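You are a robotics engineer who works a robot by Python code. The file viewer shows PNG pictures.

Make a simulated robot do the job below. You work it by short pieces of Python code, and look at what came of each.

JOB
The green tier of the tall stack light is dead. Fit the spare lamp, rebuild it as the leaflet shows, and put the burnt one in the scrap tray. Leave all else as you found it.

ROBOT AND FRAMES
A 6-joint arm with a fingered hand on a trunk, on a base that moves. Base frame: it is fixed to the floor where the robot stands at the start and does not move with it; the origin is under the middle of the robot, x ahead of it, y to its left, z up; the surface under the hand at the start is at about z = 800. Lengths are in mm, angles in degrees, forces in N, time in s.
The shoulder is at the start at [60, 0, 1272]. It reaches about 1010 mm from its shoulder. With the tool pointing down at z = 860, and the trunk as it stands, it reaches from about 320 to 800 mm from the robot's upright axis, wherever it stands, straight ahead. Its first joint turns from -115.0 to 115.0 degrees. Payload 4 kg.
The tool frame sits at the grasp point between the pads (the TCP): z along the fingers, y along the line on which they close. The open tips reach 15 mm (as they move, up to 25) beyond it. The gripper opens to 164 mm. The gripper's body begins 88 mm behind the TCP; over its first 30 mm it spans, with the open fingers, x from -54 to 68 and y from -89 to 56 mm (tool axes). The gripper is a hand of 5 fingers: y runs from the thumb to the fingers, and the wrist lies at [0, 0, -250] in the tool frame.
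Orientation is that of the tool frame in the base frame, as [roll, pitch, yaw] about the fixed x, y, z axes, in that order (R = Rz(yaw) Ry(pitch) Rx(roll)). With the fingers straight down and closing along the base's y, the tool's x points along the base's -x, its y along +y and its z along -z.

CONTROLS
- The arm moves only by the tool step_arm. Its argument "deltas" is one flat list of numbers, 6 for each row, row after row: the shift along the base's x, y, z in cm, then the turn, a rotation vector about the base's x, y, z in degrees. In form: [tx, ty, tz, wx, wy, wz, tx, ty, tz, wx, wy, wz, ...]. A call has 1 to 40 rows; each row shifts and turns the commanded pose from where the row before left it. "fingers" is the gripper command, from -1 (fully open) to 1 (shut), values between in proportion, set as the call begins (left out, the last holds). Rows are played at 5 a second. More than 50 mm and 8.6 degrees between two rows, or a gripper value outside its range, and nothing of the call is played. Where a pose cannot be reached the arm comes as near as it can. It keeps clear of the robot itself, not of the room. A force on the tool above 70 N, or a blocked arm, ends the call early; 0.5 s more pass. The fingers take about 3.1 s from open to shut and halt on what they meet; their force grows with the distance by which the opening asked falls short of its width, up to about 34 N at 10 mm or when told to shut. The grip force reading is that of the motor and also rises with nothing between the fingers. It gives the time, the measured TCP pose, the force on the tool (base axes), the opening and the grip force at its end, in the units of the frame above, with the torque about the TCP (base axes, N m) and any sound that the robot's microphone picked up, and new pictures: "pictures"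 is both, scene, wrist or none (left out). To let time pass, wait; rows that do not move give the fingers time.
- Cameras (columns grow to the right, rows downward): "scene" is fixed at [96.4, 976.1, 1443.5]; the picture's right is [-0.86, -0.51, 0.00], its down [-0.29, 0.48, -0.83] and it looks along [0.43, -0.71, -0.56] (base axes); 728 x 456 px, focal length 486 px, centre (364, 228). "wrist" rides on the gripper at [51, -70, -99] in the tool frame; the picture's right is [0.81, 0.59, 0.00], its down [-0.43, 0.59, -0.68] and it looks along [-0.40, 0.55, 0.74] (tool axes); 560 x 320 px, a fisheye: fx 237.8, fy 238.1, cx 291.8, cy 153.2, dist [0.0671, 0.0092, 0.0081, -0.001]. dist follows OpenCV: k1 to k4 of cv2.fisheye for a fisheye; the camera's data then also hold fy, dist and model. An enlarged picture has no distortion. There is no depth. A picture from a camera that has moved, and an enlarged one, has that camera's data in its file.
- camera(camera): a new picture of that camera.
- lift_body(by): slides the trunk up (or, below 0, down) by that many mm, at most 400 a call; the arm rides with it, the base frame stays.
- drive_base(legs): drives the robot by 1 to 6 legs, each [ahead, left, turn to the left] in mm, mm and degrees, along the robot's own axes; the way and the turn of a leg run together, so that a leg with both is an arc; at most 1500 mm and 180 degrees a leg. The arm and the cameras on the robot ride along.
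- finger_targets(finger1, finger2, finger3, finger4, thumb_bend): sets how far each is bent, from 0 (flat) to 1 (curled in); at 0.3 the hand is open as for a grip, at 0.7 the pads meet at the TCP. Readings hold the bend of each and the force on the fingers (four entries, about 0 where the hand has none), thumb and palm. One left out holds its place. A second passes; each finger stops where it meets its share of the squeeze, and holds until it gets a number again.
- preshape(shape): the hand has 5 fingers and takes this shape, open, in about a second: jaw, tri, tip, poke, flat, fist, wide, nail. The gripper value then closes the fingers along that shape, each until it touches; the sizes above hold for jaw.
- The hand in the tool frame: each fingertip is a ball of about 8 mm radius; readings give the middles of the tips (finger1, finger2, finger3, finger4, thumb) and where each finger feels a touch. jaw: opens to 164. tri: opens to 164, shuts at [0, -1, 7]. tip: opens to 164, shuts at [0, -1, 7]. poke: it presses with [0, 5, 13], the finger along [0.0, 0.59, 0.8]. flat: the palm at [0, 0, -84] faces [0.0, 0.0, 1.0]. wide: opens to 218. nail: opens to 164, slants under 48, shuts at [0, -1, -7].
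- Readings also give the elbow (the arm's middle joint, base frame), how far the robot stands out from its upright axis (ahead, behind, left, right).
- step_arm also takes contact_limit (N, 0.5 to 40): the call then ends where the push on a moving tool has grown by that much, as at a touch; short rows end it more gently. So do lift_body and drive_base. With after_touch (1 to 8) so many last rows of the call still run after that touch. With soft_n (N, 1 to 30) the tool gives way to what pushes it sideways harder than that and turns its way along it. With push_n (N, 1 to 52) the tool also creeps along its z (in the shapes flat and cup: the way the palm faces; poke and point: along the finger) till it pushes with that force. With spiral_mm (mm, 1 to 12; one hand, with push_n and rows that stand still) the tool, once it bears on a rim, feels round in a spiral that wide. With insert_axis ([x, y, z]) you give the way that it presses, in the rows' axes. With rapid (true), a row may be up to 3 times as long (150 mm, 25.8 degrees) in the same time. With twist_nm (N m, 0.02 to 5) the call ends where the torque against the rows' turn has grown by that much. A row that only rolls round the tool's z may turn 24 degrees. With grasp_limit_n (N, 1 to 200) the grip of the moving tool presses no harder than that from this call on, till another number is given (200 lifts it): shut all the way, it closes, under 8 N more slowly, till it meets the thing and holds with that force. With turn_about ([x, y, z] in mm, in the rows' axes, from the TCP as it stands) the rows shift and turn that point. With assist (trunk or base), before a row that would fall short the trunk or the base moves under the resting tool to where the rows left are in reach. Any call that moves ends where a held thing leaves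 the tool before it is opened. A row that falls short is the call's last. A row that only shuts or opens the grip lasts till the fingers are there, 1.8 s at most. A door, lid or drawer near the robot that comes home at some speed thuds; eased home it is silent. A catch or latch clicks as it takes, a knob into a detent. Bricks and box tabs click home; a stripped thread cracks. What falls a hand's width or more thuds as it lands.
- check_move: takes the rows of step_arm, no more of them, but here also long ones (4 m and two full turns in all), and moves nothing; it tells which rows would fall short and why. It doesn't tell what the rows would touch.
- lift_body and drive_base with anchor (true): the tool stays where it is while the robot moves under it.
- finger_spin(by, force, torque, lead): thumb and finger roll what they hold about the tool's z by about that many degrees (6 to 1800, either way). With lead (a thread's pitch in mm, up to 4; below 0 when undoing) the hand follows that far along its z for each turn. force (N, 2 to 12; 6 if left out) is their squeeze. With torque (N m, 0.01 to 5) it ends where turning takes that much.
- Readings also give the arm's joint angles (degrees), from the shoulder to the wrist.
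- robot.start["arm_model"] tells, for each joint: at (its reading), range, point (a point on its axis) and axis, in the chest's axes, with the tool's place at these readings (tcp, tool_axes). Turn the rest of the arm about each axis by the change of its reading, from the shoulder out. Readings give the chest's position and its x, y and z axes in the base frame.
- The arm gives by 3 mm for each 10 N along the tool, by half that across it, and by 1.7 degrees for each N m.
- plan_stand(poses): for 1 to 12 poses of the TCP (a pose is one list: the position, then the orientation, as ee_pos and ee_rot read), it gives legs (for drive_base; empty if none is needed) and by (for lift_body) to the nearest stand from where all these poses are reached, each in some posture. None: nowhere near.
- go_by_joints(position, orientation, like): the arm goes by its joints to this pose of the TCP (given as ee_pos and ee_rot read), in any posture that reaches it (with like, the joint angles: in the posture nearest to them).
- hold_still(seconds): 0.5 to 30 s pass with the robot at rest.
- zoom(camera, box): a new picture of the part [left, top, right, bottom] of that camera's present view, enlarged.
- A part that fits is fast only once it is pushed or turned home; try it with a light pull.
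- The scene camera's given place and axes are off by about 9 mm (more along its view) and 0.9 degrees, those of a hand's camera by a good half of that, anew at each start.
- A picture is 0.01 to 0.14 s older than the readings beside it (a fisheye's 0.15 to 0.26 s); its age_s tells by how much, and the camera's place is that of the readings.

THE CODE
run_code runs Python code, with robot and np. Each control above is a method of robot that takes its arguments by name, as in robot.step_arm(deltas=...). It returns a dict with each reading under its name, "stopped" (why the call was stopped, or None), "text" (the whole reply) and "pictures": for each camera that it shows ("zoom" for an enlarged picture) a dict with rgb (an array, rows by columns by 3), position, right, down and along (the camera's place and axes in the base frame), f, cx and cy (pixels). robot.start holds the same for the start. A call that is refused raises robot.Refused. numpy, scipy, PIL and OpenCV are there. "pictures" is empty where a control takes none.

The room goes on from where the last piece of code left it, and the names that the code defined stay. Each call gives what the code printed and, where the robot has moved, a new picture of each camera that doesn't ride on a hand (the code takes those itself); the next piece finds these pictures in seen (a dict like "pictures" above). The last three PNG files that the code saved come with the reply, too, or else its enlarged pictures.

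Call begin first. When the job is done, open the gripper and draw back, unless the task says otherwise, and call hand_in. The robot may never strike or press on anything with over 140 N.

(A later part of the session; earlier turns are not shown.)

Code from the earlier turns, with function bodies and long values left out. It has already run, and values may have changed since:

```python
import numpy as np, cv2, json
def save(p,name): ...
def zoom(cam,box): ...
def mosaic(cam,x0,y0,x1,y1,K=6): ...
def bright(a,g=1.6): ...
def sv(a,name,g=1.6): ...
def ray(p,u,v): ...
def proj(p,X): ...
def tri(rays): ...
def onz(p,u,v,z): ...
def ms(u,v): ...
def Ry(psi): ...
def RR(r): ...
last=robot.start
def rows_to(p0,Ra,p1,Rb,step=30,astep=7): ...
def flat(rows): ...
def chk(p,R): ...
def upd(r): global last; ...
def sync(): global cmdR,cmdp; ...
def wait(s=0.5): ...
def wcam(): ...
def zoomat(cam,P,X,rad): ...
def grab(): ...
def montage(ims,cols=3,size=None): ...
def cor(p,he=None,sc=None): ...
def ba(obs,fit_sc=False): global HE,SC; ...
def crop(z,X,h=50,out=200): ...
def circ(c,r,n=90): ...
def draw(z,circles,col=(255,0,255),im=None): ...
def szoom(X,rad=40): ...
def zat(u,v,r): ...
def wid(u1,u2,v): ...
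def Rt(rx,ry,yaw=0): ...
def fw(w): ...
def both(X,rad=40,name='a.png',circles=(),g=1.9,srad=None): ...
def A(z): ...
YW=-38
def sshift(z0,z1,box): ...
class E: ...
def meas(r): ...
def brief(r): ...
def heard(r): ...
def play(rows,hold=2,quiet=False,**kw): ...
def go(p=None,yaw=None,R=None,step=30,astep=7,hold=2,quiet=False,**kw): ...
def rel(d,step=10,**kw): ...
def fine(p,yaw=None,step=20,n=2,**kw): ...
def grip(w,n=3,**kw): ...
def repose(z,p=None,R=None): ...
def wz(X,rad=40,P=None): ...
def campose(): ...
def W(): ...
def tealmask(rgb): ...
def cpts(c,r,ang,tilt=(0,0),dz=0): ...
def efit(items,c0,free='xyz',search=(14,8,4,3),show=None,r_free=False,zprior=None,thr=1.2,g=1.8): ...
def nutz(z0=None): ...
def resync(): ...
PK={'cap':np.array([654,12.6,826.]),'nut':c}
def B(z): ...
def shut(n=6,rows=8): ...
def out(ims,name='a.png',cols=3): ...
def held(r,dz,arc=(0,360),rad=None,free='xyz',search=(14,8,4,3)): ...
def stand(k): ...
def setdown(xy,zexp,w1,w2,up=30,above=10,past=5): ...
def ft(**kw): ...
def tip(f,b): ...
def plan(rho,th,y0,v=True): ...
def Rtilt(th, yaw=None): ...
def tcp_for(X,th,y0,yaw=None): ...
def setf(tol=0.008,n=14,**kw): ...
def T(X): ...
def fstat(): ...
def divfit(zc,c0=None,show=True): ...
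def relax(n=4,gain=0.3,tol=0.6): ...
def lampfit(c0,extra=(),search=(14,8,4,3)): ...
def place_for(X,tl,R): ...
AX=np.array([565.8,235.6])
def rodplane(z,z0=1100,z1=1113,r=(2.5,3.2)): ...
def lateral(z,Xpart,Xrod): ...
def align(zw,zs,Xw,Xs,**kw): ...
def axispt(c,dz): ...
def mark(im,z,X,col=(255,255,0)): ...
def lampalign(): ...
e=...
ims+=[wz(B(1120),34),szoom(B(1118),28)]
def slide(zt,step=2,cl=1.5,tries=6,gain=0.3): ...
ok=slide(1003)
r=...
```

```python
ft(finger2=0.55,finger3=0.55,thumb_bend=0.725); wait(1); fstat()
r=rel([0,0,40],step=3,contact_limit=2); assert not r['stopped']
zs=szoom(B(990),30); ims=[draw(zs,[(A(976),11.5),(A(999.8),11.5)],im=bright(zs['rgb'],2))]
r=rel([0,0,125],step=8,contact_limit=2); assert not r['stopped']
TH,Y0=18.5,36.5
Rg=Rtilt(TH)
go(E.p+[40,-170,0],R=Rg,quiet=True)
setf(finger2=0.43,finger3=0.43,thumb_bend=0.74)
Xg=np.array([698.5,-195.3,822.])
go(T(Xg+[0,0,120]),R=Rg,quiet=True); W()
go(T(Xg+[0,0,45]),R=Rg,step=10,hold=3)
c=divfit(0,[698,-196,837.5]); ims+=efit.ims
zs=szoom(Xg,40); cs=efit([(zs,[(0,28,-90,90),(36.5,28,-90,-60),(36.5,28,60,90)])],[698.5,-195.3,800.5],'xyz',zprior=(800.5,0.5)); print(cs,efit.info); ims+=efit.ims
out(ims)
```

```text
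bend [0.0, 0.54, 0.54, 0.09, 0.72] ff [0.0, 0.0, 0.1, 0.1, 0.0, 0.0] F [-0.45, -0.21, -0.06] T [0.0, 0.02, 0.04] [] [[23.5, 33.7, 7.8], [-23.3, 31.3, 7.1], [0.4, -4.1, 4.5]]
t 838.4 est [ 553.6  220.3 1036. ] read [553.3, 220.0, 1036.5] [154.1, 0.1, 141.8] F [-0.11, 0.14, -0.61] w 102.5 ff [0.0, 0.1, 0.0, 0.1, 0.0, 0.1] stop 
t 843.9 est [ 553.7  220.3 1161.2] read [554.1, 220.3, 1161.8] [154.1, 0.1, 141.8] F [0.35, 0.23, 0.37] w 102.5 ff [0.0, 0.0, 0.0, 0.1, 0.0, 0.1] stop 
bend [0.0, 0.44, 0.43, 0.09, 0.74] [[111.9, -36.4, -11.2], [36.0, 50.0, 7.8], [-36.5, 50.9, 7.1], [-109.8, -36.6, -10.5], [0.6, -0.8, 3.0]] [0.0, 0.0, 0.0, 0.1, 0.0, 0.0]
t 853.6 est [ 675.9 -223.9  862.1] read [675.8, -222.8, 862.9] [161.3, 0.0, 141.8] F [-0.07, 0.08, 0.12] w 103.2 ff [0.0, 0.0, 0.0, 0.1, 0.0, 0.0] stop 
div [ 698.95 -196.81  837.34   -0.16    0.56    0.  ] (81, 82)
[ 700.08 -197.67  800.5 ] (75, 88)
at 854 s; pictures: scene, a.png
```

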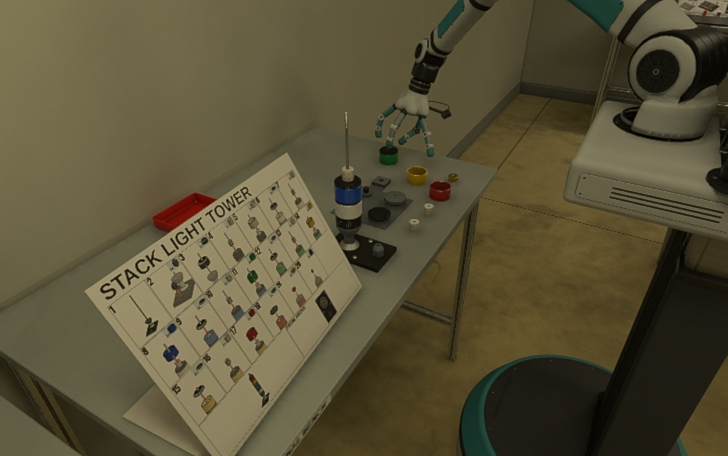

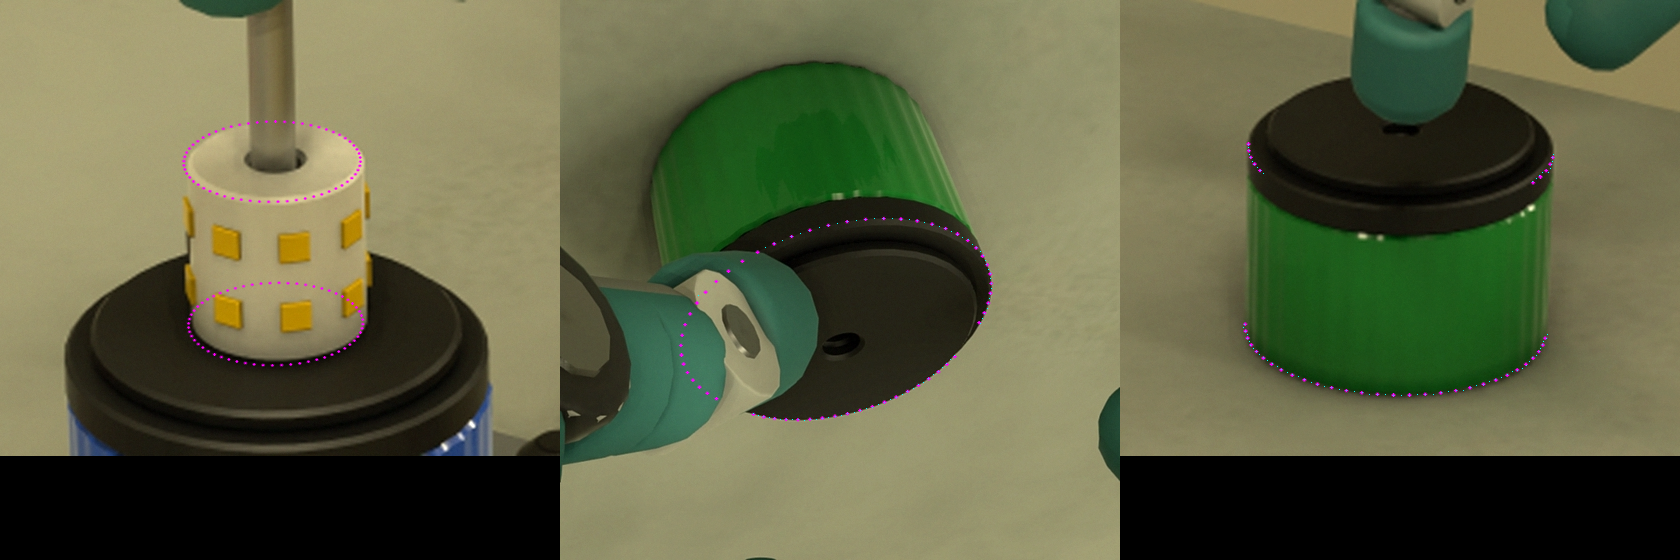

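```python
hd=np.array([np.cos(np.radians(90+YW)),np.sin(np.radians(90+YW))]); c2=np.array([698.9,-196.6])
r=go([*(c2-37*hd),826],R=Rg,step=3,contact_limit=1.5); assert not r['stopped']
r=go([*(c2-37*hd),817.5],R=Rg,step=1,contact_limit=1.5); assert not r['stopped']
rel([*(2.4*hd),0],step=1)
ft(finger2=0.455,finger3=0.455); wait(0.6); fstat()
ft(finger2=0.53,finger3=0.53,thumb_bend=0.768); wait(1); fstat()
ft(finger2=0.53,finger3=0.53); wait(1); fstat()
r=rel([0,0,12],step=1.5,contact_limit=3); wait(1); fstat()
def unitfit(c0,scene=True):
    c0=np.array(c0,float); zw=wz(c0-[0,0,14],48)
    cw=efit([(zw,[(0,28,-120,20),(3.9,24.3,130,240),(-36.5,28.1,-60,30)])],c0,'xyzab'); iw=efit.ims[0]; print('wrist',cw,'rel',cw[:3]-E.p,efit.info)
    zs=szoom(c0-[0,0,18],38)
    cs=efit([(zs,[(-36.5,28.1,-90,90),(0,28,-100,-40),(0,28,40,100),(3.9,24.3,130,230)])],cw[:3],'xyzab',zprior=(cw[2],0.3)); is_=efit.ims[0]; print('scene',cs,efit.info)
    return cw,cs,zw,zs,[iw,is_]
cw,cs,zw,zs,ims=unitfit([699,-196.5,849.3]); out(ims)
```

```text
t 856.6 est [ 676.  -225.6  826. ] read [675.2, -224.6, 826.0] [161.2, -0.1, 142.3] F [-0.25, -0.08, -0.33] w 103.2 ff [0.0, 0.1, 0.0, 0.0, 0.0, 0.1] stop 
t 859.0 est [ 676.  -225.7  817.5] read [675.2, -225.7, 817.6] [161.2, -0.1, 142.3] F [-0.14, 0.13, 0.28] w 103.2 ff [0.0, 0.0, 0.0, 0.0, 0.0, 0.0] stop 
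t 860.1 est [ 677.6 -223.8  817.4] read [678.4, -223.4, 816.8] [161.3, 0.0, 142.4] F [0.25, -0.12, -0.06] w 103.2 ff [0.0, 0.1, 0.0, 0.0, 0.0, 0.0] stop 
bend [0.0, 0.45, 0.45, 0.09, 0.74] ff [0.1, 0.1, 0.0, 0.1, 0.0, 0.0] F [0.27, 0.08, 0.04] T [0.02, 0.02, -0.02] [] [[35.0, 48.0, 7.3], [-34.6, 48.6, 6.2], [0.6, -0.8, 3.0]]
bend [0.0, 0.47, 0.47, 0.09, 0.76] ff [0.1, 2.3, 2.7, 0.1, 3.1, 0.0] F [0.16, -0.1, 0.41] T [0.03, 0.02, -0.05] ['touch: [-, [26.4, 42.0, 5.8], [-27.4, 41.6, 6.1], -, [0.6, 6.3, 3.2]]'] [[31.3, 44.5, 6.4], [-32.9, 44.7, 6.2], [-0.3, -0.5, 1.6]]
bend [0.0, 0.47, 0.47, 0.09, 0.74] ff [0.1, 2.7, 2.7, 0.0, 3.9, 0.0] F [-0.18, -0.28, 1.02] T [0.01, -0.01, -0.01] ['touch: [-, [27.7, 41.6, 6.3], [-25.9, 43.4, 5.9], -, [0.4, 5.7, 3.6]]'] [[31.3, 44.5, 6.4], [-33.1, 44.6, 7.6], [0.1, 1.1, 2.1]]
t 867.9 est [ 677.6 -223.7  829.4] read [677.9, -222.6, 829.6] [161.3, 0.1, 142.4] F [-0.16, 0.17, 0.16] w 103.6 ff [0.0, 2.8, 2.5, 0.1, 3.4, 0.1] stop 
bend [0.0, 0.47, 0.47, 0.09, 0.74] ff [0.0, 2.8, 2.5, 0.1, 3.2, 0.0] F [-0.11, 0.34, -0.5] T [0.0, -0.01, 0.0] ['touch: [-, [25.6, 42.3, 6.2], [-27.6, 42.2, 6.1], -, [0.2, 6.2, 4.1]]'] [[31.3, 44.5, 6.4], [-33.1, 44.6, 7.6], [-0.4, 0.1, 1.4]]
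wrist [ 698.06 -197.27  849.53    0.02    1.22    0.  ] rel [20.44 26.27 19.91] (89, 107)
scene [ 698.54 -195.73  849.51    0.56    0.35    0.  ] (100, 120)
at 869 s; pictures: scene, a.png
```

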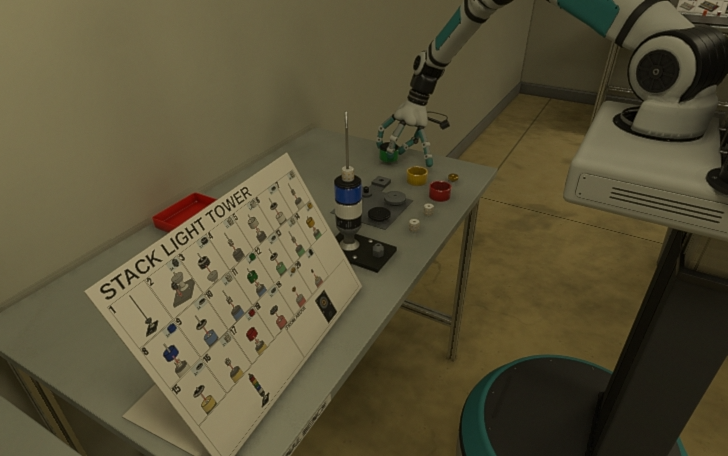

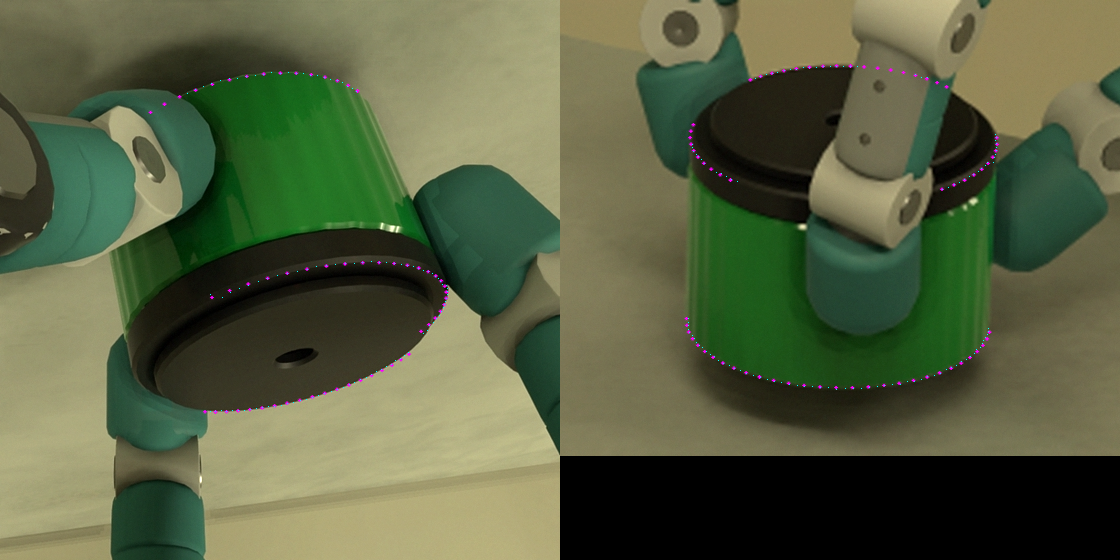

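```python
ut=E.R.T@np.array([20.9,26.9,19.9])
rel([0,0,120],step=10,quiet=True)
go([640,-60,1160],R=Rg,step=15,quiet=True)
go(place_for(B(1178),ut,Rg),R=Rg,step=12,quiet=True); W(); fstat()
go(place_for(B(1162),ut,Rg),R=Rg,step=5,hold=3)
def unitalign(**kw):
    c0=E.p+E.R@ut; zw=wz(c0-[0,0,28],62); zs=szoom(c0-[0,0,30],45)
    cw=efit([(zw,[(-4.6,28,-70,70),(3.9,24.3,130,240),(-36.5,28.1,-60,30),(3.9,3.9,0,360)])],c0,'xyzab',search=(10,6,4,3)); iw=efit.ims[0]; print('wrist',cw,'rel',cw[:3]-E.p,efit.info)
    cs=efit([(zs,[(-36.5,28.1,-90,90),(0,28,-100,-70),(0,28,70,100),(-4.6,28,-90,90),(3.9,24.3,130,230)])],cw[:3],'xyzab',zprior=(cw[2],0.3)); is_=efit.ims[0]; print('scene',cs,efit.info)
    e=align(zw,zs,axispt(cw,-5),axispt(cs,-5),**kw); eb=align(zw,zs,axispt(cw,-37),axispt(cs,-37),**kw)
    mark(iw,zw,align.R[0]); mark(is_,zs,align.R[1])
    return e,eb,[iw,is_]
e,eb,ims=unitalign(z0=1096,z1=1110); out(ims)
```

```text
bend [0.0, 0.47, 0.47, 0.09, 0.74] ff [0.1, 2.9, 2.6, 0.1, 3.0, 0.1] F [-0.12, 0.09, -0.42] T [-0.02, -0.01, 0.0] ['touch: [-, [26.9, 42.0, 6.0], [-26.7, 42.4, 5.9], -, [0.1, 6.3, 4.0]]'] [[31.3, 44.5, 6.4], [-33.1, 44.6, 7.6], [-0.5, 1.6, 2.5]]
t 883.7 est [ 545.   208.9 1141.7] read [546.0, 209.6, 1140.0] [161.7, 0.1, 141.8] F [0.09, -0.17, -0.24] w 103.6 ff [0.0, 2.7, 2.6, 0.1, 3.0, 0.1] stop 
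wrist [ 566.6   235.95 1160.39    0.16   -0.52    0.  ] rel [21.43 27.3  18.82] (130, 152)
scene [ 569.26  234.28 1160.31   -0.19   -0.18    0.  ] (127, 140)
rod [566.59 236.08] 2.5 [566.64 236.22] 2.85 lateral -0.14 1.15 part-rod [1.06 0.48]
rod [566.59 236.08] 2.5 [566.64 236.22] 2.85 lateral -0.21 1.18 part-rod [1.12 0.43]
at 884 s; pictures: scene, a.png
```

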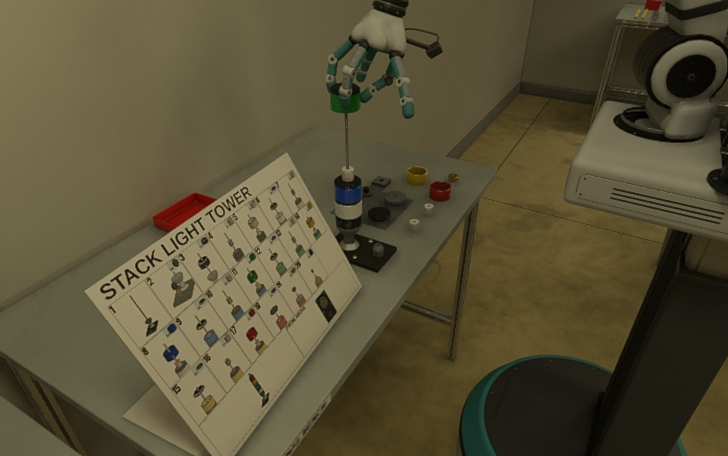

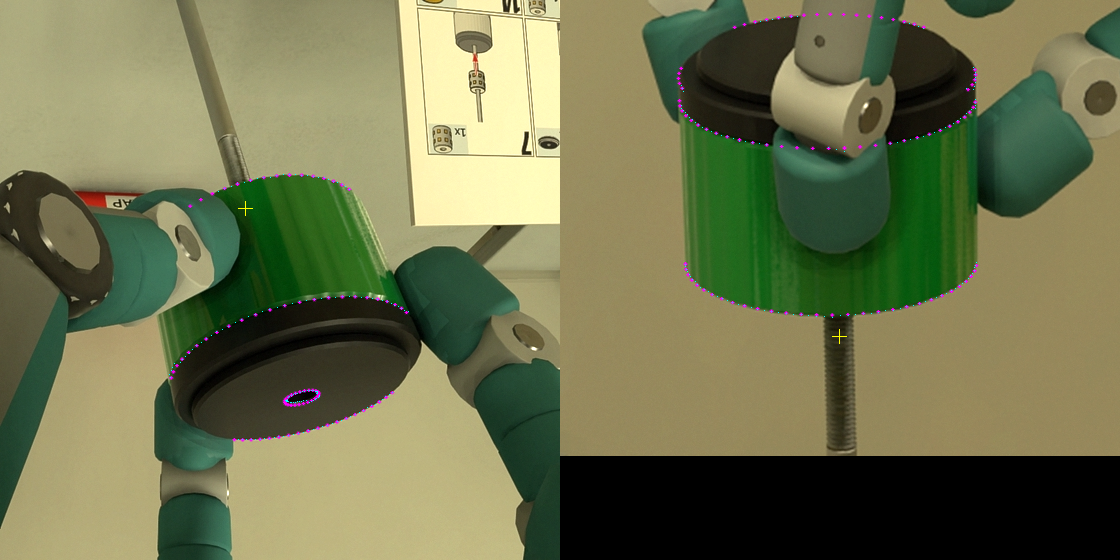

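```python
ut=E.R.T@np.array([21.5,27.2,19.2])
rel([-e[0],-e[1],0],quiet=True)
r=rel([0,0,1112.5-E.p[2]],step=3,contact_limit=1.5,hold=3); assert not r['stopped']
e,eb,ims=unitalign(z0=1062,z1=1076,r=(2.8,3.2))
if np.linalg.norm(e)>0.3: rel([-e[0],-e[1],0],hold=3); e,eb,ims=unitalign(z0=1062,z1=1076,r=(2.8,3.2))
out(ims)
```

```text
t 887.2 est [ 544.3  208.2 1112.4] read [544.7, 207.9, 1112.0] [161.7, 0.1, 141.8] F [0.09, 0.08, -0.65] w 103.6 ff [0.0, 2.7, 2.6, 0.0, 2.9, 0.0] stop 
wrist [ 565.66  235.23 1131.26    0.16   -0.51    0.  ] rel [21.42 27.25 18.84] (132, 152)
scene [ 567.4   234.44 1131.19   -0.21   -0.16    0.  ] (128, 141)
rod [566.67 235.95] 2.95 [566.64 236.22] 2.9 lateral -0.11 -0.32 part-rod [-0.22 -0.26]
rod [566.67 235.95] 2.95 [566.64 236.22] 2.9 lateral -0.18 -0.31 part-rod [-0.17 -0.31]
t 888.1 est [ 544.5  208.2 1112.4] read [544.8, 207.9, 1112.1] [161.6, 0.1, 141.8] F [0.1, 0.05, -0.07] w 103.6 ff [0.0, 2.8, 2.6, 0.0, 2.9, 0.0] stop 
wrist [ 565.93  235.54 1131.22    0.19   -0.5     0.  ] rel [21.47 27.3  18.79] (132, 152)
scene [ 567.64  233.95 1131.15   -0.19   -0.22    0.  ] (130, 141)
rod [566.61 236.05] 2.95 [566.58 236.17] 2.9 lateral -0.1 -0.3 part-rod [-0.21 -0.24]
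rod [566.61 236.05] 2.95 [566.58 236.17] 2.9 lateral -0.15 -0.26 part-rod [-0.14 -0.26]
at 888 s; pictures: scene, a.png
```

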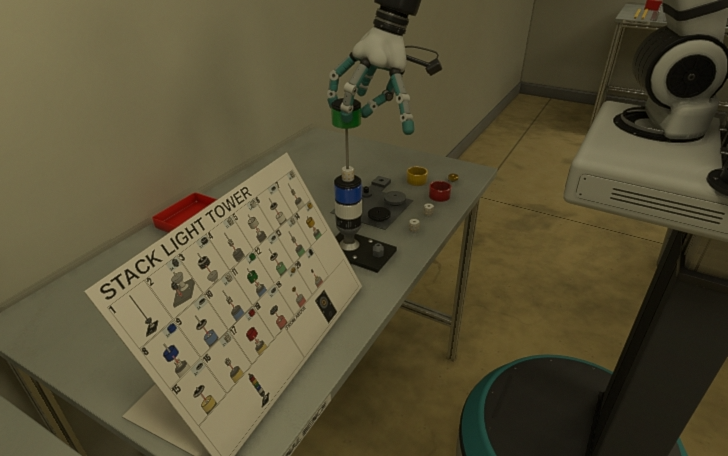

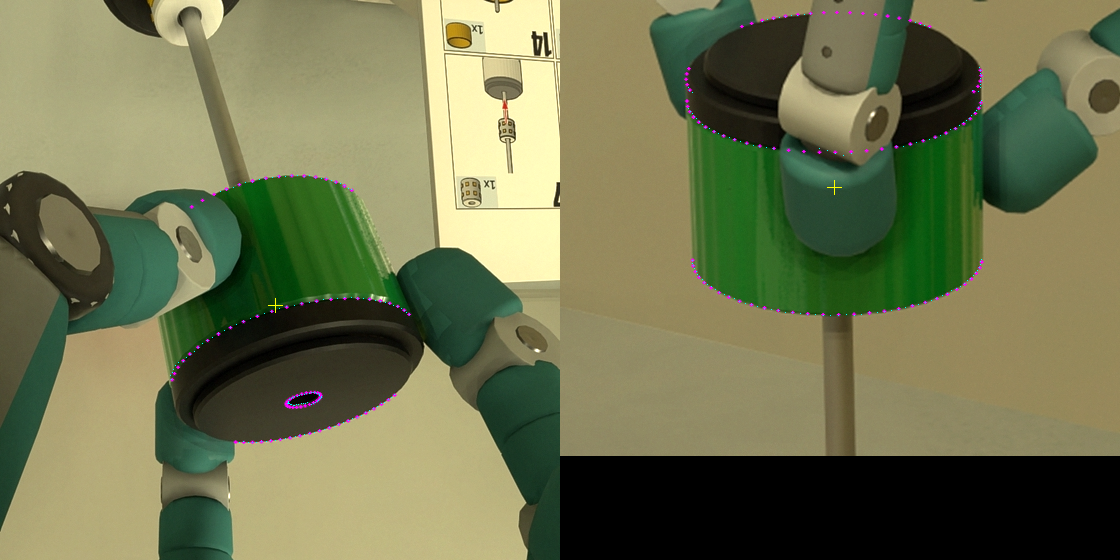

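```python
def dvtop():
    c0=E.p+E.R@ut; zw=wz(c0,36)
    c=efit([(zw,[(3.9,24.3,130,240),(3.9,3.9,0,360)])],c0,'z',search=(8,4,3)); print('divider height in hand',round(c[2]-E.p[2],2),efit.info); return c[2]-E.p[2],zw
h0,zw=dvtop(); ims=[]
for dz in(-5.5,-1.5,-2,-10):
    r=rel([0,0,dz],step=0.8,contact_limit=1.5,quiet=True); h,zw=dvtop(); ims.append(zw)
    if r['stopped'] or h-h0>0.6: print('halt'); break
fstat(); out(ims,cols=2)
```

```text
divider height in hand 19.05 (72, 81)
divider height in hand 18.94 (78, 80)
divider height in hand 18.94 (72, 81)
divider height in hand 18.95 (78, 82)
divider height in hand 19.0 (66, 81)
bend [0.0, 0.47, 0.47, 0.09, 0.74] ff [0.0, 2.8, 2.6, 0.0, 3.0, 0.0] F [0.35, -0.16, -0.6] T [0.02, 0.0, -0.01] ['touch: [-, [26.7, 42.5, 6.4], [-27.0, 43.2, 5.3], -, [-0.2, 6.2, 3.7]]'] [[31.3, 44.5, 6.4], [-33.1, 44.6, 7.6], [-0.5, 1.6, 2.5]]
at 896 s; pictures: scene, a.png
```

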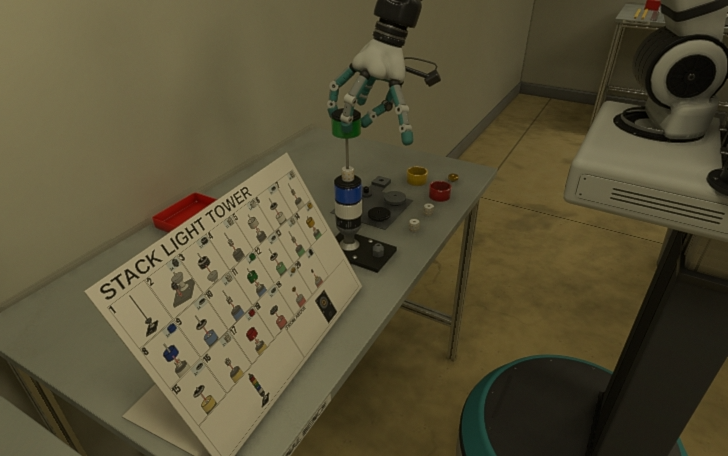

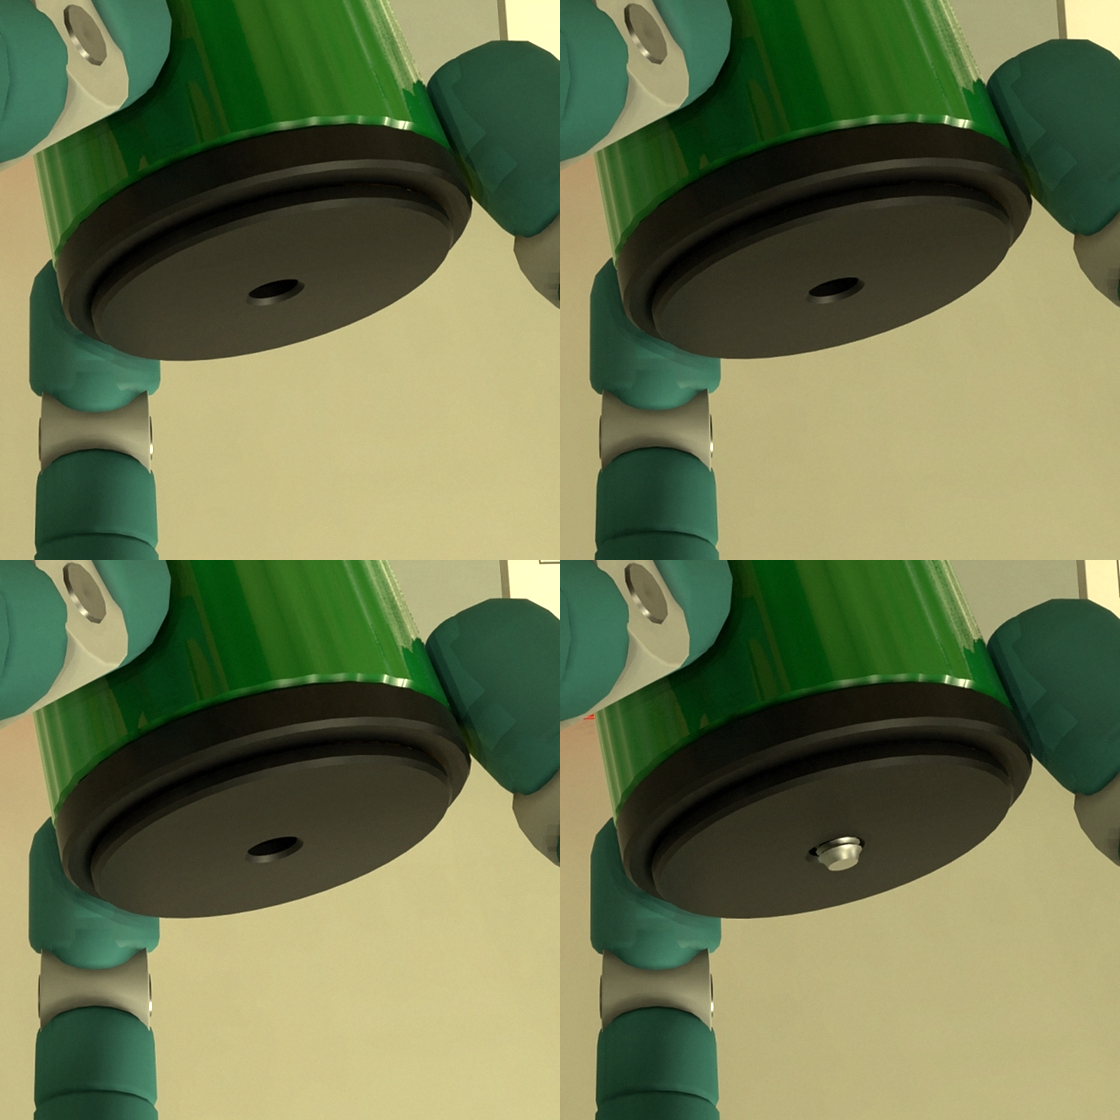

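```python
for zt_ in(1060,1025,999):
    ok=slide(zt_,step=2); h,zw=dvtop()
    if not ok or h-h0>0.6: print('halt'); break
c0=E.p+E.R@ut; zw=wz(c0-[0,0,32],50); zs=szoom(c0-[0,0,35],38)
cw=efit([(zw,[(-4.6,28,-70,70),(3.9,24.3,130,240),(-36.5,28.1,-60,30)])],c0,'xyzab',search=(8,6,4,3)); iw=efit.ims[0]; print('wrist',cw,efit.info)
cb=efit([(zw,[(0,28,-80,30)])],B(966.5),'xy',search=(8,6,4,3)); print('seat w',cb,efit.info)
cs=efit([(zs,[(-36.5,28.1,-90,90),(-4.6,28,-90,90),(3.9,24.3,130,230)])],cw[:3],'xyzab',zprior=(cw[2],0.3)); is_=efit.ims[0]; print('scene',cs,efit.info)
cbs=efit([(zs,[(0,28,-90,90)])],A(967.4),'xy',search=(8,6,4,3)); print('seat s',cbs,efit.info)
print(lateral(zw,axispt(cw,-37),cb),lateral(zs,axispt(cs,-37),cbs)); fstat()
out([iw,is_])
```

```text
divider height in hand 19.01 (59, 77)
divider height in hand 18.98 (66, 73)
divider height in hand 19.01 (64, 70)
wrist [ 565.82  235.37 1017.84    0.28   -0.42    0.  ] (99, 105)
seat w [566.32 236.11 966.5 ] (37, 37)
scene [ 566.82  236.05 1017.84   -0.07   -0.18    0.  ] (99, 119)
seat s [566.57 236.32 967.4 ] (59, 60)
(array([-0.52,  0.86]), np.float64(-0.3659126282092528)) (array([0.84, 0.54]), np.float64(0.14306303040302143))
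bend [0.0, 0.47, 0.47, 0.09, 0.74] ff [0.1, 2.8, 2.6, 0.1, 2.9, 0.0] F [-0.29, 0.34, -0.46] T [0.0, -0.03, -0.01] ['touch: [-, [26.2, 42.5, 6.8], [-27.2, 43.0, 5.9], -, [0.3, 8.0, 4.4]]'] [[32.9, 44.4, 6.8], [-33.1, 44.6, 7.6], [-0.5, 1.6, 2.5]]
at 907 s; pictures: scene, a.png
```

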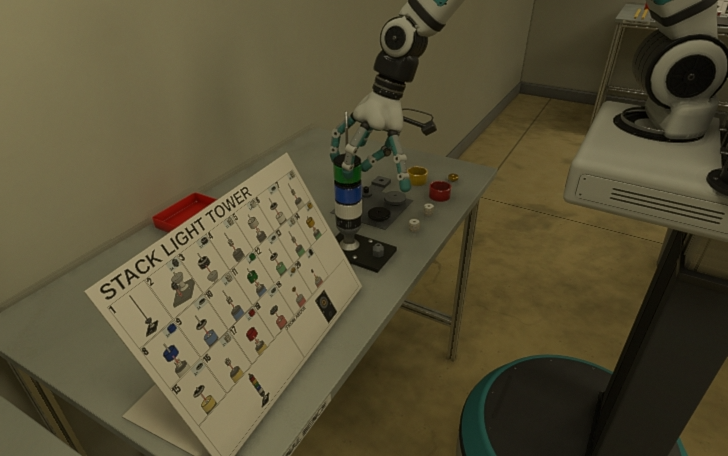

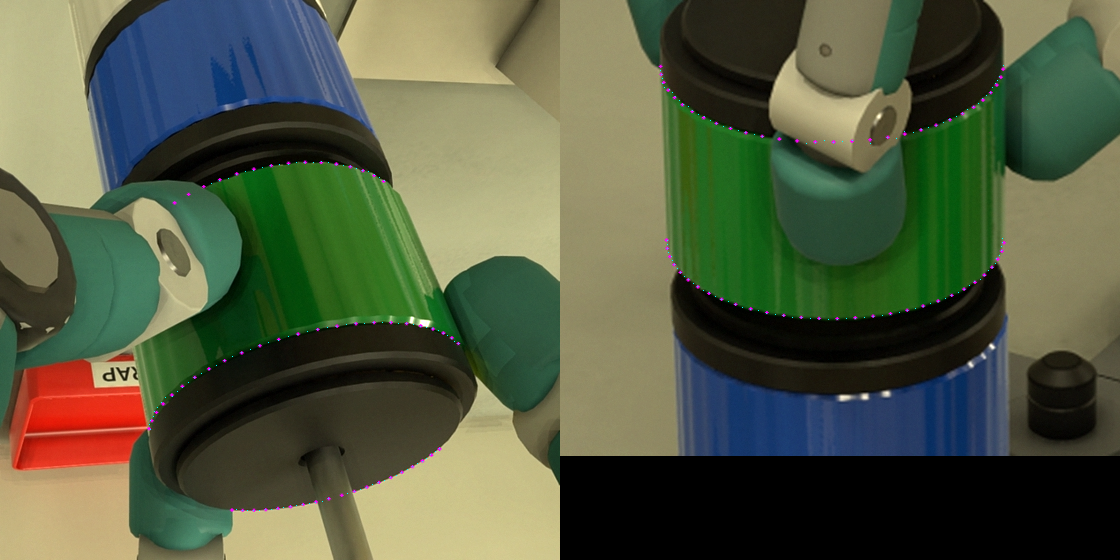

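```python
rel([-0.25,0.2,0],quiet=True)
r=rel([0,0,-11],step=0.6,contact_limit=2); wait(0.5); fstat()
def tiers(zc,rad=38,g=2.0):
    zs=szoom(A(zc),rad)
    return draw(zs,[(A(z_),28) for z_ in(967.4,973.1,1005.5,1010.6,1043,1048.5,1081.2,1089.1) if abs(z_-zc)<rad*1.2],im=bright(zs['rgb'],g))
out([wz(B(988),45),tiers(990)])
```

```text
t 912.0 est [544.3 208.8 989.8] read [544.5, 210.1, 989.8] [161.6, 0.1, 141.8] F [0.5, 0.5, -0.1] w 103.3 ff [0.0, 1.8, 1.8, 0.0, 0.1, 0.0] stop stopped in row 18: the force on the tool changed by as much 
bend [0.0, 0.5, 0.49, 0.09, 0.74] ff [0.0, 2.1, 1.5, 0.0, 2.9, 0.0] F [0.34, -0.05, 0.23] T [0.0, 0.0, 0.03] ['touch: [-, [26.7, 39.0, 6.0], [-26.7, 42.0, 6.9], -, [0.4, 5.1, 2.6]]'] [[28.8, 40.2, 6.9], [-30.9, 41.8, 7.1], [-0.9, 0.4, 2.3]]
at 913 s; pictures: scene, a.png
```

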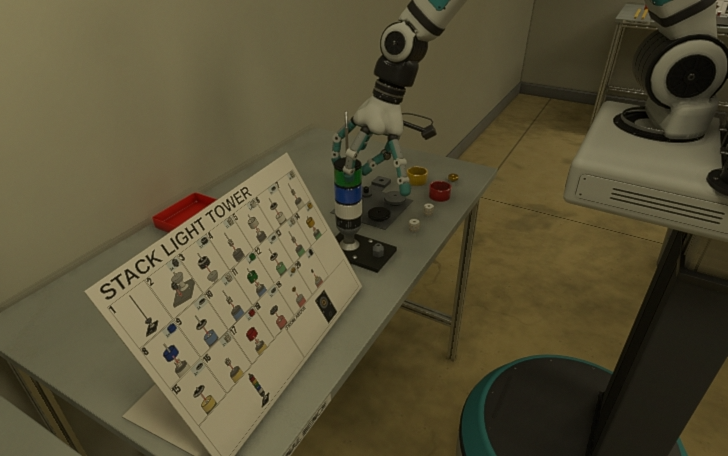

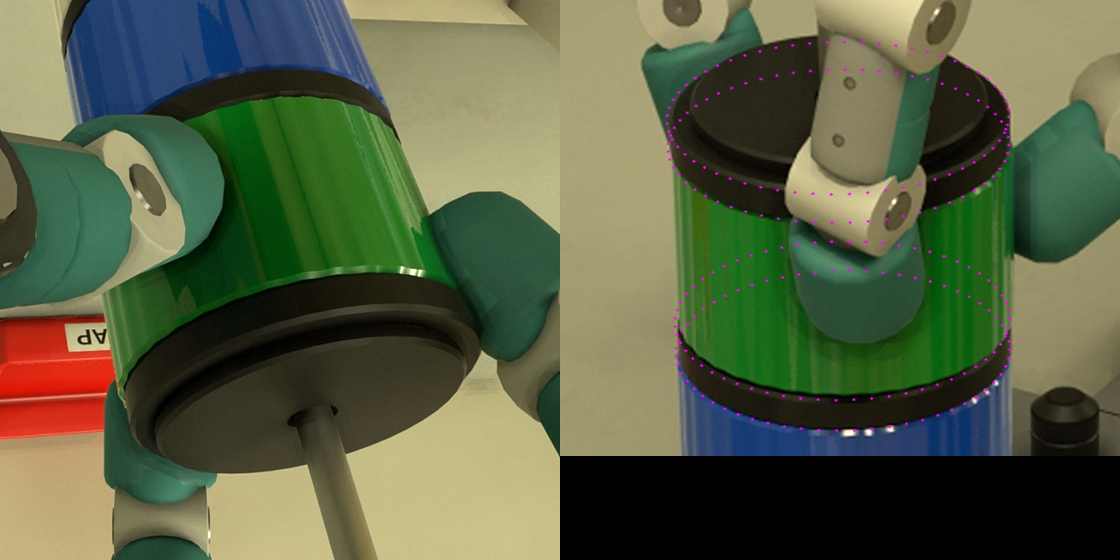

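```python
ft(finger2=0.42,finger3=0.42,thumb_bend=0.69); wait(1); fstat()
r=rel([0,0,55],step=3,contact_limit=2); assert not r['stopped']
ims=[wz(B(990),45),tiers(990),szoom(A(990),38)]
out(ims)
```

```text
bend [0.0, 0.42, 0.42, 0.09, 0.69] ff [0.0, 0.0, 0.0, 0.0, 0.1, 0.0] F [0.04, 0.29, -0.15] T [0.01, 0.0, 0.02] [] [[38.5, 52.5, 6.8], [-37.7, 51.5, 6.6], [0.5, -10.4, 6.4]]
t 919.3 est [ 544.4  208.9 1045.6] read [545.7, 209.4, 1046.9] [161.6, 0.1, 141.8] F [0.27, 0.18, 0.02] w 101.5 ff [0.0, 0.0, 0.0, 0.0, 0.0, 0.0] stop
at 919 s; pictures: scene, a.png
```

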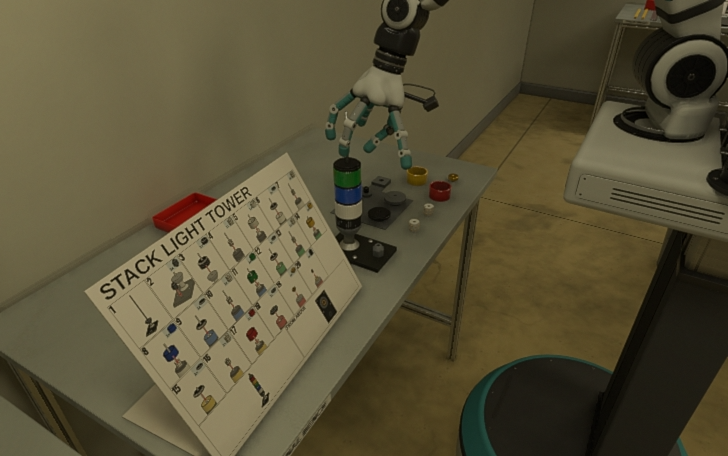

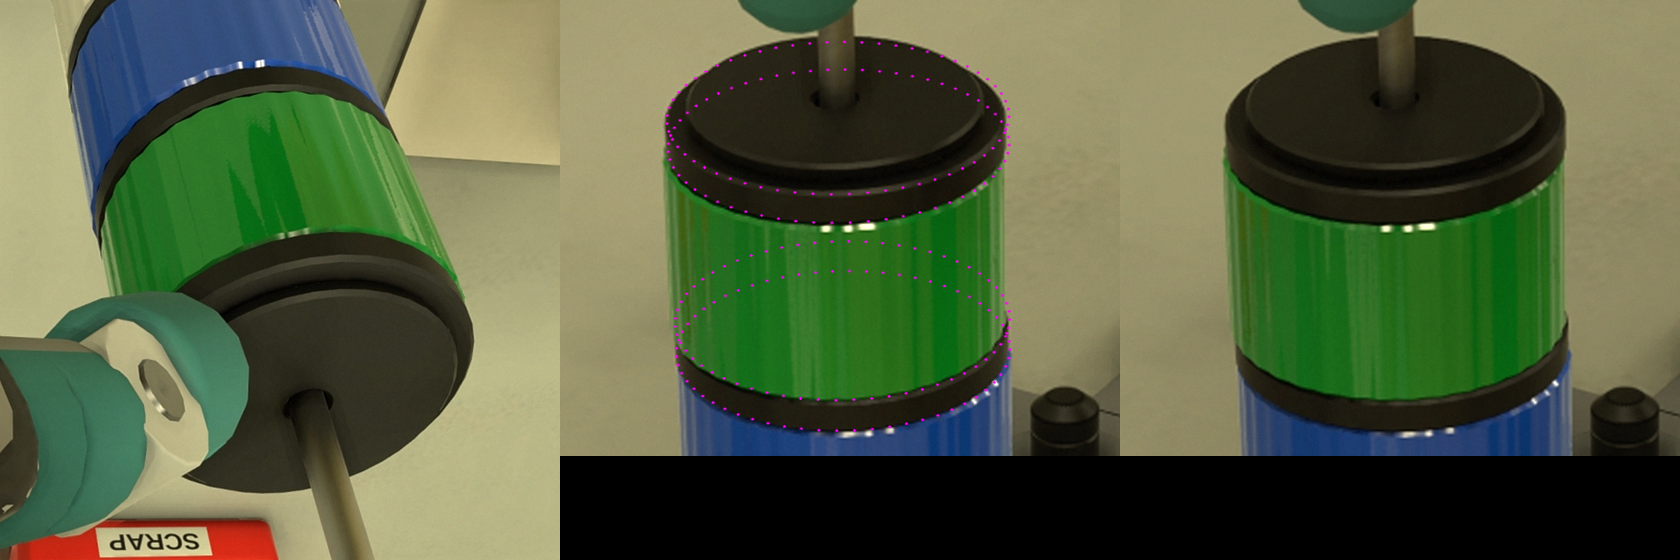

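```python
r=rel([0,0,115],step=8,contact_limit=2); assert not r['stopped']
go([490,90,1160],YW,quiet=True)
upd(robot.step_arm(deltas=[0]*6,grasp_limit_n=20)); upd(robot.preshape(shape='jaw')); grip(44,6); print(last['gripper_width'],last['bend'])
def lamp_pick(key,ztcp):
    X=PK[key]
    go([X[0],X[1],900],YW,quiet=True); W(); go([X[0],X[1],852],YW,step=10,hold=3,quiet=True)
    z=wz([X[0],X[1],818],30); c=efit([(z,[(0,11.5,0,360)])],[X[0],X[1],823.3],'xy'); print('lamp at',c,efit.info); ims=efit.ims
    assert efit.info[0]>60
    r=go([c[0],c[1],ztcp],YW,step=3,contact_limit=2,quiet=True); assert not r['stopped']
    shut(4.5)
    r=rel([0,0,15],step=2,quiet=True); 
    z=wz(E.p+[0,0,-8],26); c=efit([(z,[(0,11.5,0,360),(0.7,3.8,0,360),(-22.4,11.5,-25,25)])],E.p+[0,0,823.3-ztcp],'xyzab'); print('in hand',c[:3]-E.p,c[3:5],efit.info)
    return c[:3]-E.p,ims+efit.ims
o,ims=lamp_pick('lampY',824.2); out(ims+[szoom(E.p+[0,0,-8],35)])
```

```text
t 924.7 est [ 544.5  208.6 1160.4] read [544.6, 208.4, 1160.3] [161.6, 0.1, 141.8] F [0.02, 0.16, -0.17] w 101.5 ff [0.1, 0.1, 0.1, 0.0, 0.0, 0.0] stop 
42.5 [0.59, 0.59, 0.59, 0.59, 0.6]
lamp at [475.31  95.85 823.3 ] (108, 120)
w 13.2 ff [4.6, 5.7, 5.1, 5.0, 6.1, 0.0] F [-0.22, 0.06, 0.42] ['touch: [[8.9, -3.1, 6.7], [5.4, 11.4, 7.9], [-6.8, 10.5, 6.5], [-11.1, -1.5, 7.2], [1.3, -8.7, 7.0]]'] [[14.5, -4.2, 7.4], [11.3, 13.6, 7.7], [-10.2, 15.1, 6.1], [-16.0, -4.7, 7.0], [-0.2, -14.3, 6.5]]
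in hand [0.52 1.08 0.12] [2.23 0.81] (72, 108)
at 942 s; pictures: scene, a.png
```

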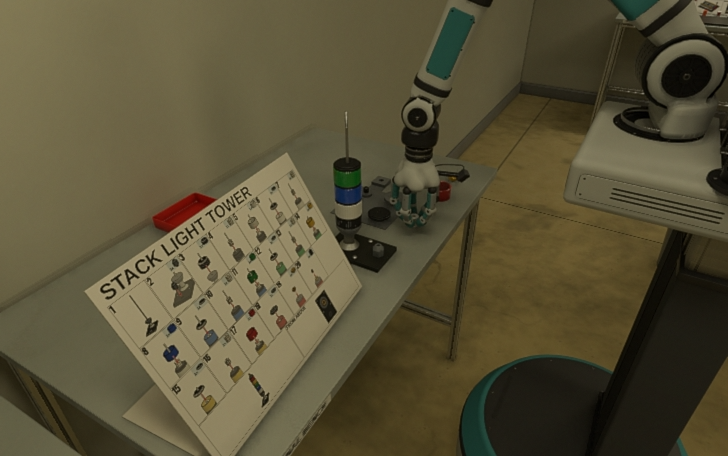

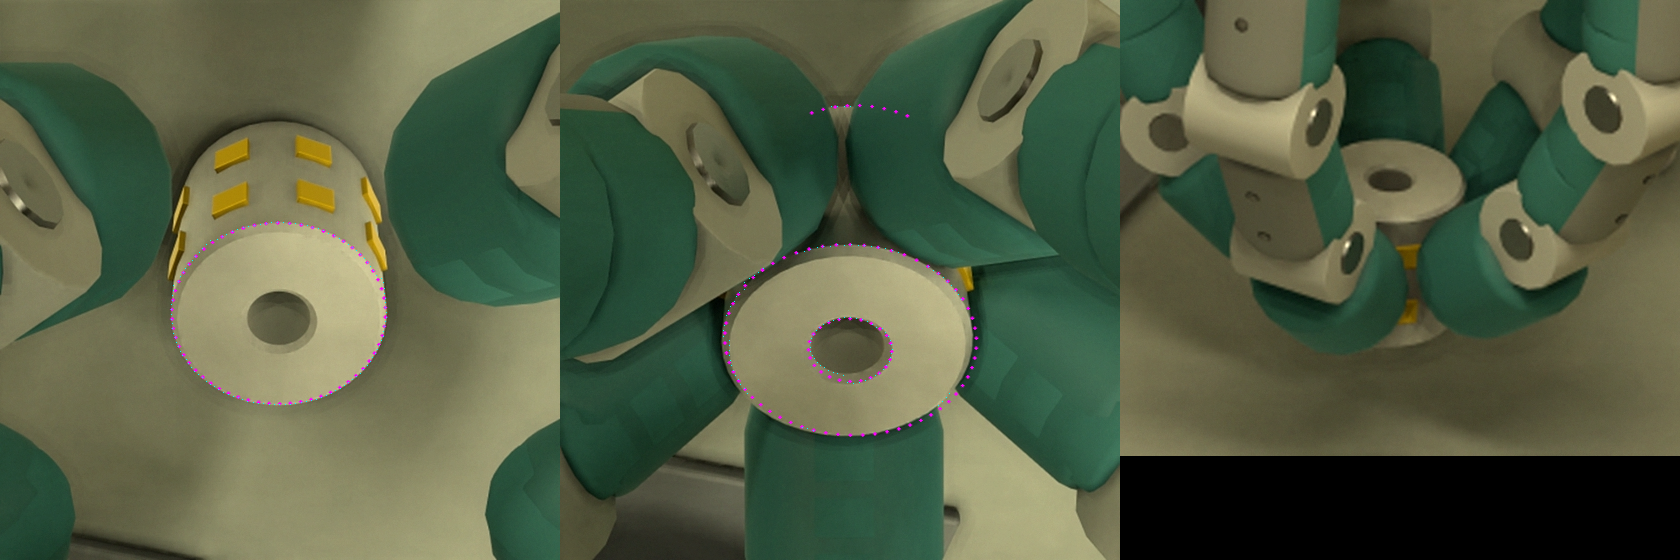

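```python
_tm=tealmask
def nomask(f):
    global tealmask
    tealmask=lambda rgb: np.zeros(rgb.shape[:2],bool)
    try: return f()
    finally: tealmask=_tm
def vlampalign(o):
    c0=E.p+o; P=W(); zw=wz(c0,22,P); zr=wz(A(1075),30,P); zs=szoom(c0-[0,0,22],28)
    cw=nomask(lambda: efit([(zw,[(0.7,10.85,0,360),(0.7,3.8,120,240)])],c0,'xyzab',search=(10,6,3,2.5))); iw=efit.ims[0]; print('wrist',cw,'rel',cw[:3]-E.p,efit.info)
    cs=efit([(zs,[(-22.6,11.4,-65,65)])],np.r_[A(0)[:2]+(c0[:2]-AX),c0[2]],'xyz',zprior=(cw[2],0.5),search=(16,8,4,3)); is_=efit.ims[0]; print('scene',cs,efit.info)
    Rw,r1=rodplane(zr,1062,1086,(2.8,3.2)); Rs,r2=rodplane(zs,1100,1113)
    n1,e1=lateral(zw,axispt(cw,-12),Rw); n2,e2=lateral(zs,cs+[0,0,-23],Rs)
    e=np.linalg.solve(np.array([n1,n2]),[e1,e2]); print('rod',Rw[:2],r1,Rs[:2],r2,'lat',round(e1,2),round(e2,2),'err',e)
    ir=bright(zr['rgb']); mark(ir,zr,Rw-[0,0,35]); mark(is_,zs,Rs); mark(is_,zs,cs+[0,0,-23])
    return e,[iw,ir,is_]
AX=np.array([566.3,236.0])
o=np.array([0.3,0.6,-0.5])
go([480,100,1165],YW,quiet=True); go(B(1165)-[*o[:2],0],YW,step=20,quiet=True); W()
go(B(1148)-[*o[:2],0],YW,step=5,hold=3)
e,ims=vlampalign(o); out(ims)
```

```text
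t 948.8 est [ 566.   235.4 1147.8] read [566.1, 235.4, 1147.0] [179.8, 0.1, 142.2] F [-0.11, -0.1, -0.06] w 13.2 ff [4.2, 6.1, 5.3, 5.8, 5.0, 0.1] stop 
wrist [ 562.65  234.62 1152.66   -0.04    0.15    0.  ] rel [-3.64 -0.69  4.73] (111, 124)
scene [ 561.15  247.42 1152.66] (33, 51)
rod [566.45 236.46] 2.999999999999999 [566.58 236.17] 2.8499999999999988 lat -0.7 1.55 err [ 1.94 -0.15]
at 949 s; pictures: scene, a.png
```

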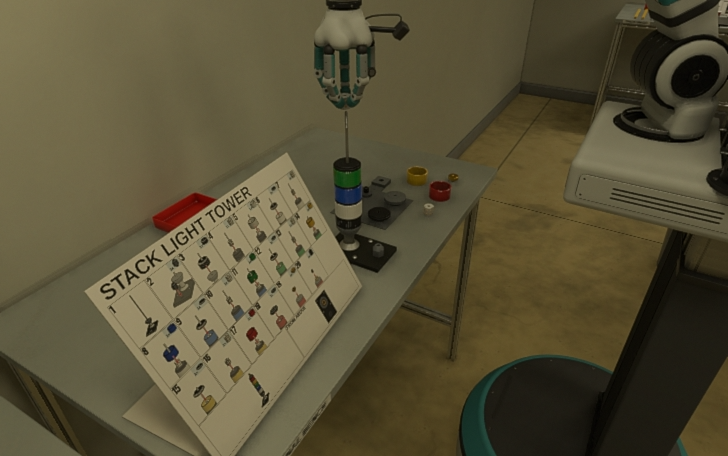

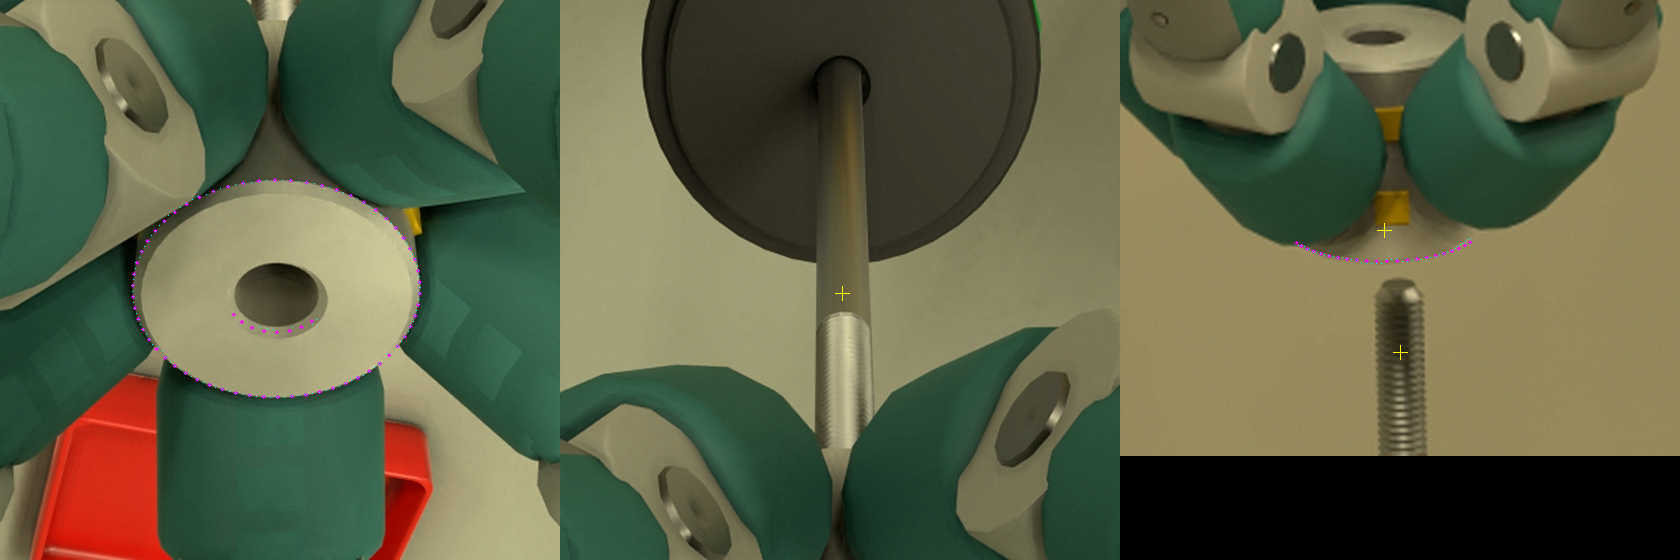

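```python
def vlampalign(o):
    c0=E.p+o; P=W(); zw=wz(c0,22,P); zr=wz(A(1075),30,P); zs=szoom(c0-[0,0,22],28)
    cw=nomask(lambda: efit([(zw,[(0.1,11.45,0,360)])],c0,'xyzab',search=(10,6,3,2.5))); iw=efit.ims[0]; print('wrist',cw,'rel',cw[:3]-E.p,efit.info)
    cs=efit([(zs,[(-22.6,11.4,-65,65)])],np.r_[A(0)[:2]+(c0[:2]-AX),c0[2]],'xyz',zprior=(cw[2],0.5),search=(16,8,4,3)); is_=efit.ims[0]; print('scene',cs,efit.info)
    Rw,r1=rodplane(zr,1062,1086,(2.8,3.2)); Rs,r2=rodplane(zs,1100,1113)
    n1,e1=lateral(zw,axispt(cw,-12),Rw); n2,e2=lateral(zs,cs+[0,0,-23],Rs)
    e=np.linalg.solve(np.array([n1,n2]),[e1,e2]); print('rod',Rw[:2],round(r1,2),Rs[:2],round(r2,2),'lat',round(e1,2),round(e2,2),'err',e)
    ir=bright(zr['rgb']); mark(ir,zr,Rw-[0,0,35]); mark(is_,zs,Rs); mark(is_,zs,cs+[0,0,-23])
    return e,[iw,ir,is_]
rel([-e[0],-e[1],-1],hold=3,quiet=True)
e,ims=vlampalign(o)
if np.linalg.norm(e)>0.35: rel([-e[0],-e[1],0],hold=3,quiet=True); e,ims=vlampalign(o)
assert np.linalg.norm(e)<0.7
r=rel([0,0,-14],step=0.8,contact_limit=1.8); wait(0.6); print(last['mean force'])
out(ims+[szoom(B(1118),28)],cols=2)
```

```text
wrist [ 565.03  236.18 1146.97   -0.07    0.15    0.  ] rel [0.74 0.56 0.02] (114, 117)
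scene [ 566.    237.15 1146.97] (31, 50)
rod [566.59 236.  ] 3.0 [566.58 236.17] 2.85 lat 0.61 0.04 err [-0.3   0.55]
wrist [ 565.23  235.62 1147.03    0.05   -0.02    0.  ] rel [0.64 0.55 0.08] (115, 117)
scene [ 565.93  237.44 1147.02] (32, 51)
rod [566.78 235.35] 3.0 [566.64 236.22] 2.85 lat 0.71 0.06 err [-0.34  0.64]
Traceback (most recent call last):
  File "code88", line 14, in <module>
    assert np.linalg.norm(e)<0.7
           ^^^^^^^^^^^^^^^^^^^^^
AssertionError
at 951 s; pictures: scene, 1011_zoom.png, 1012_zoom.png, 1013_zoom.png
```

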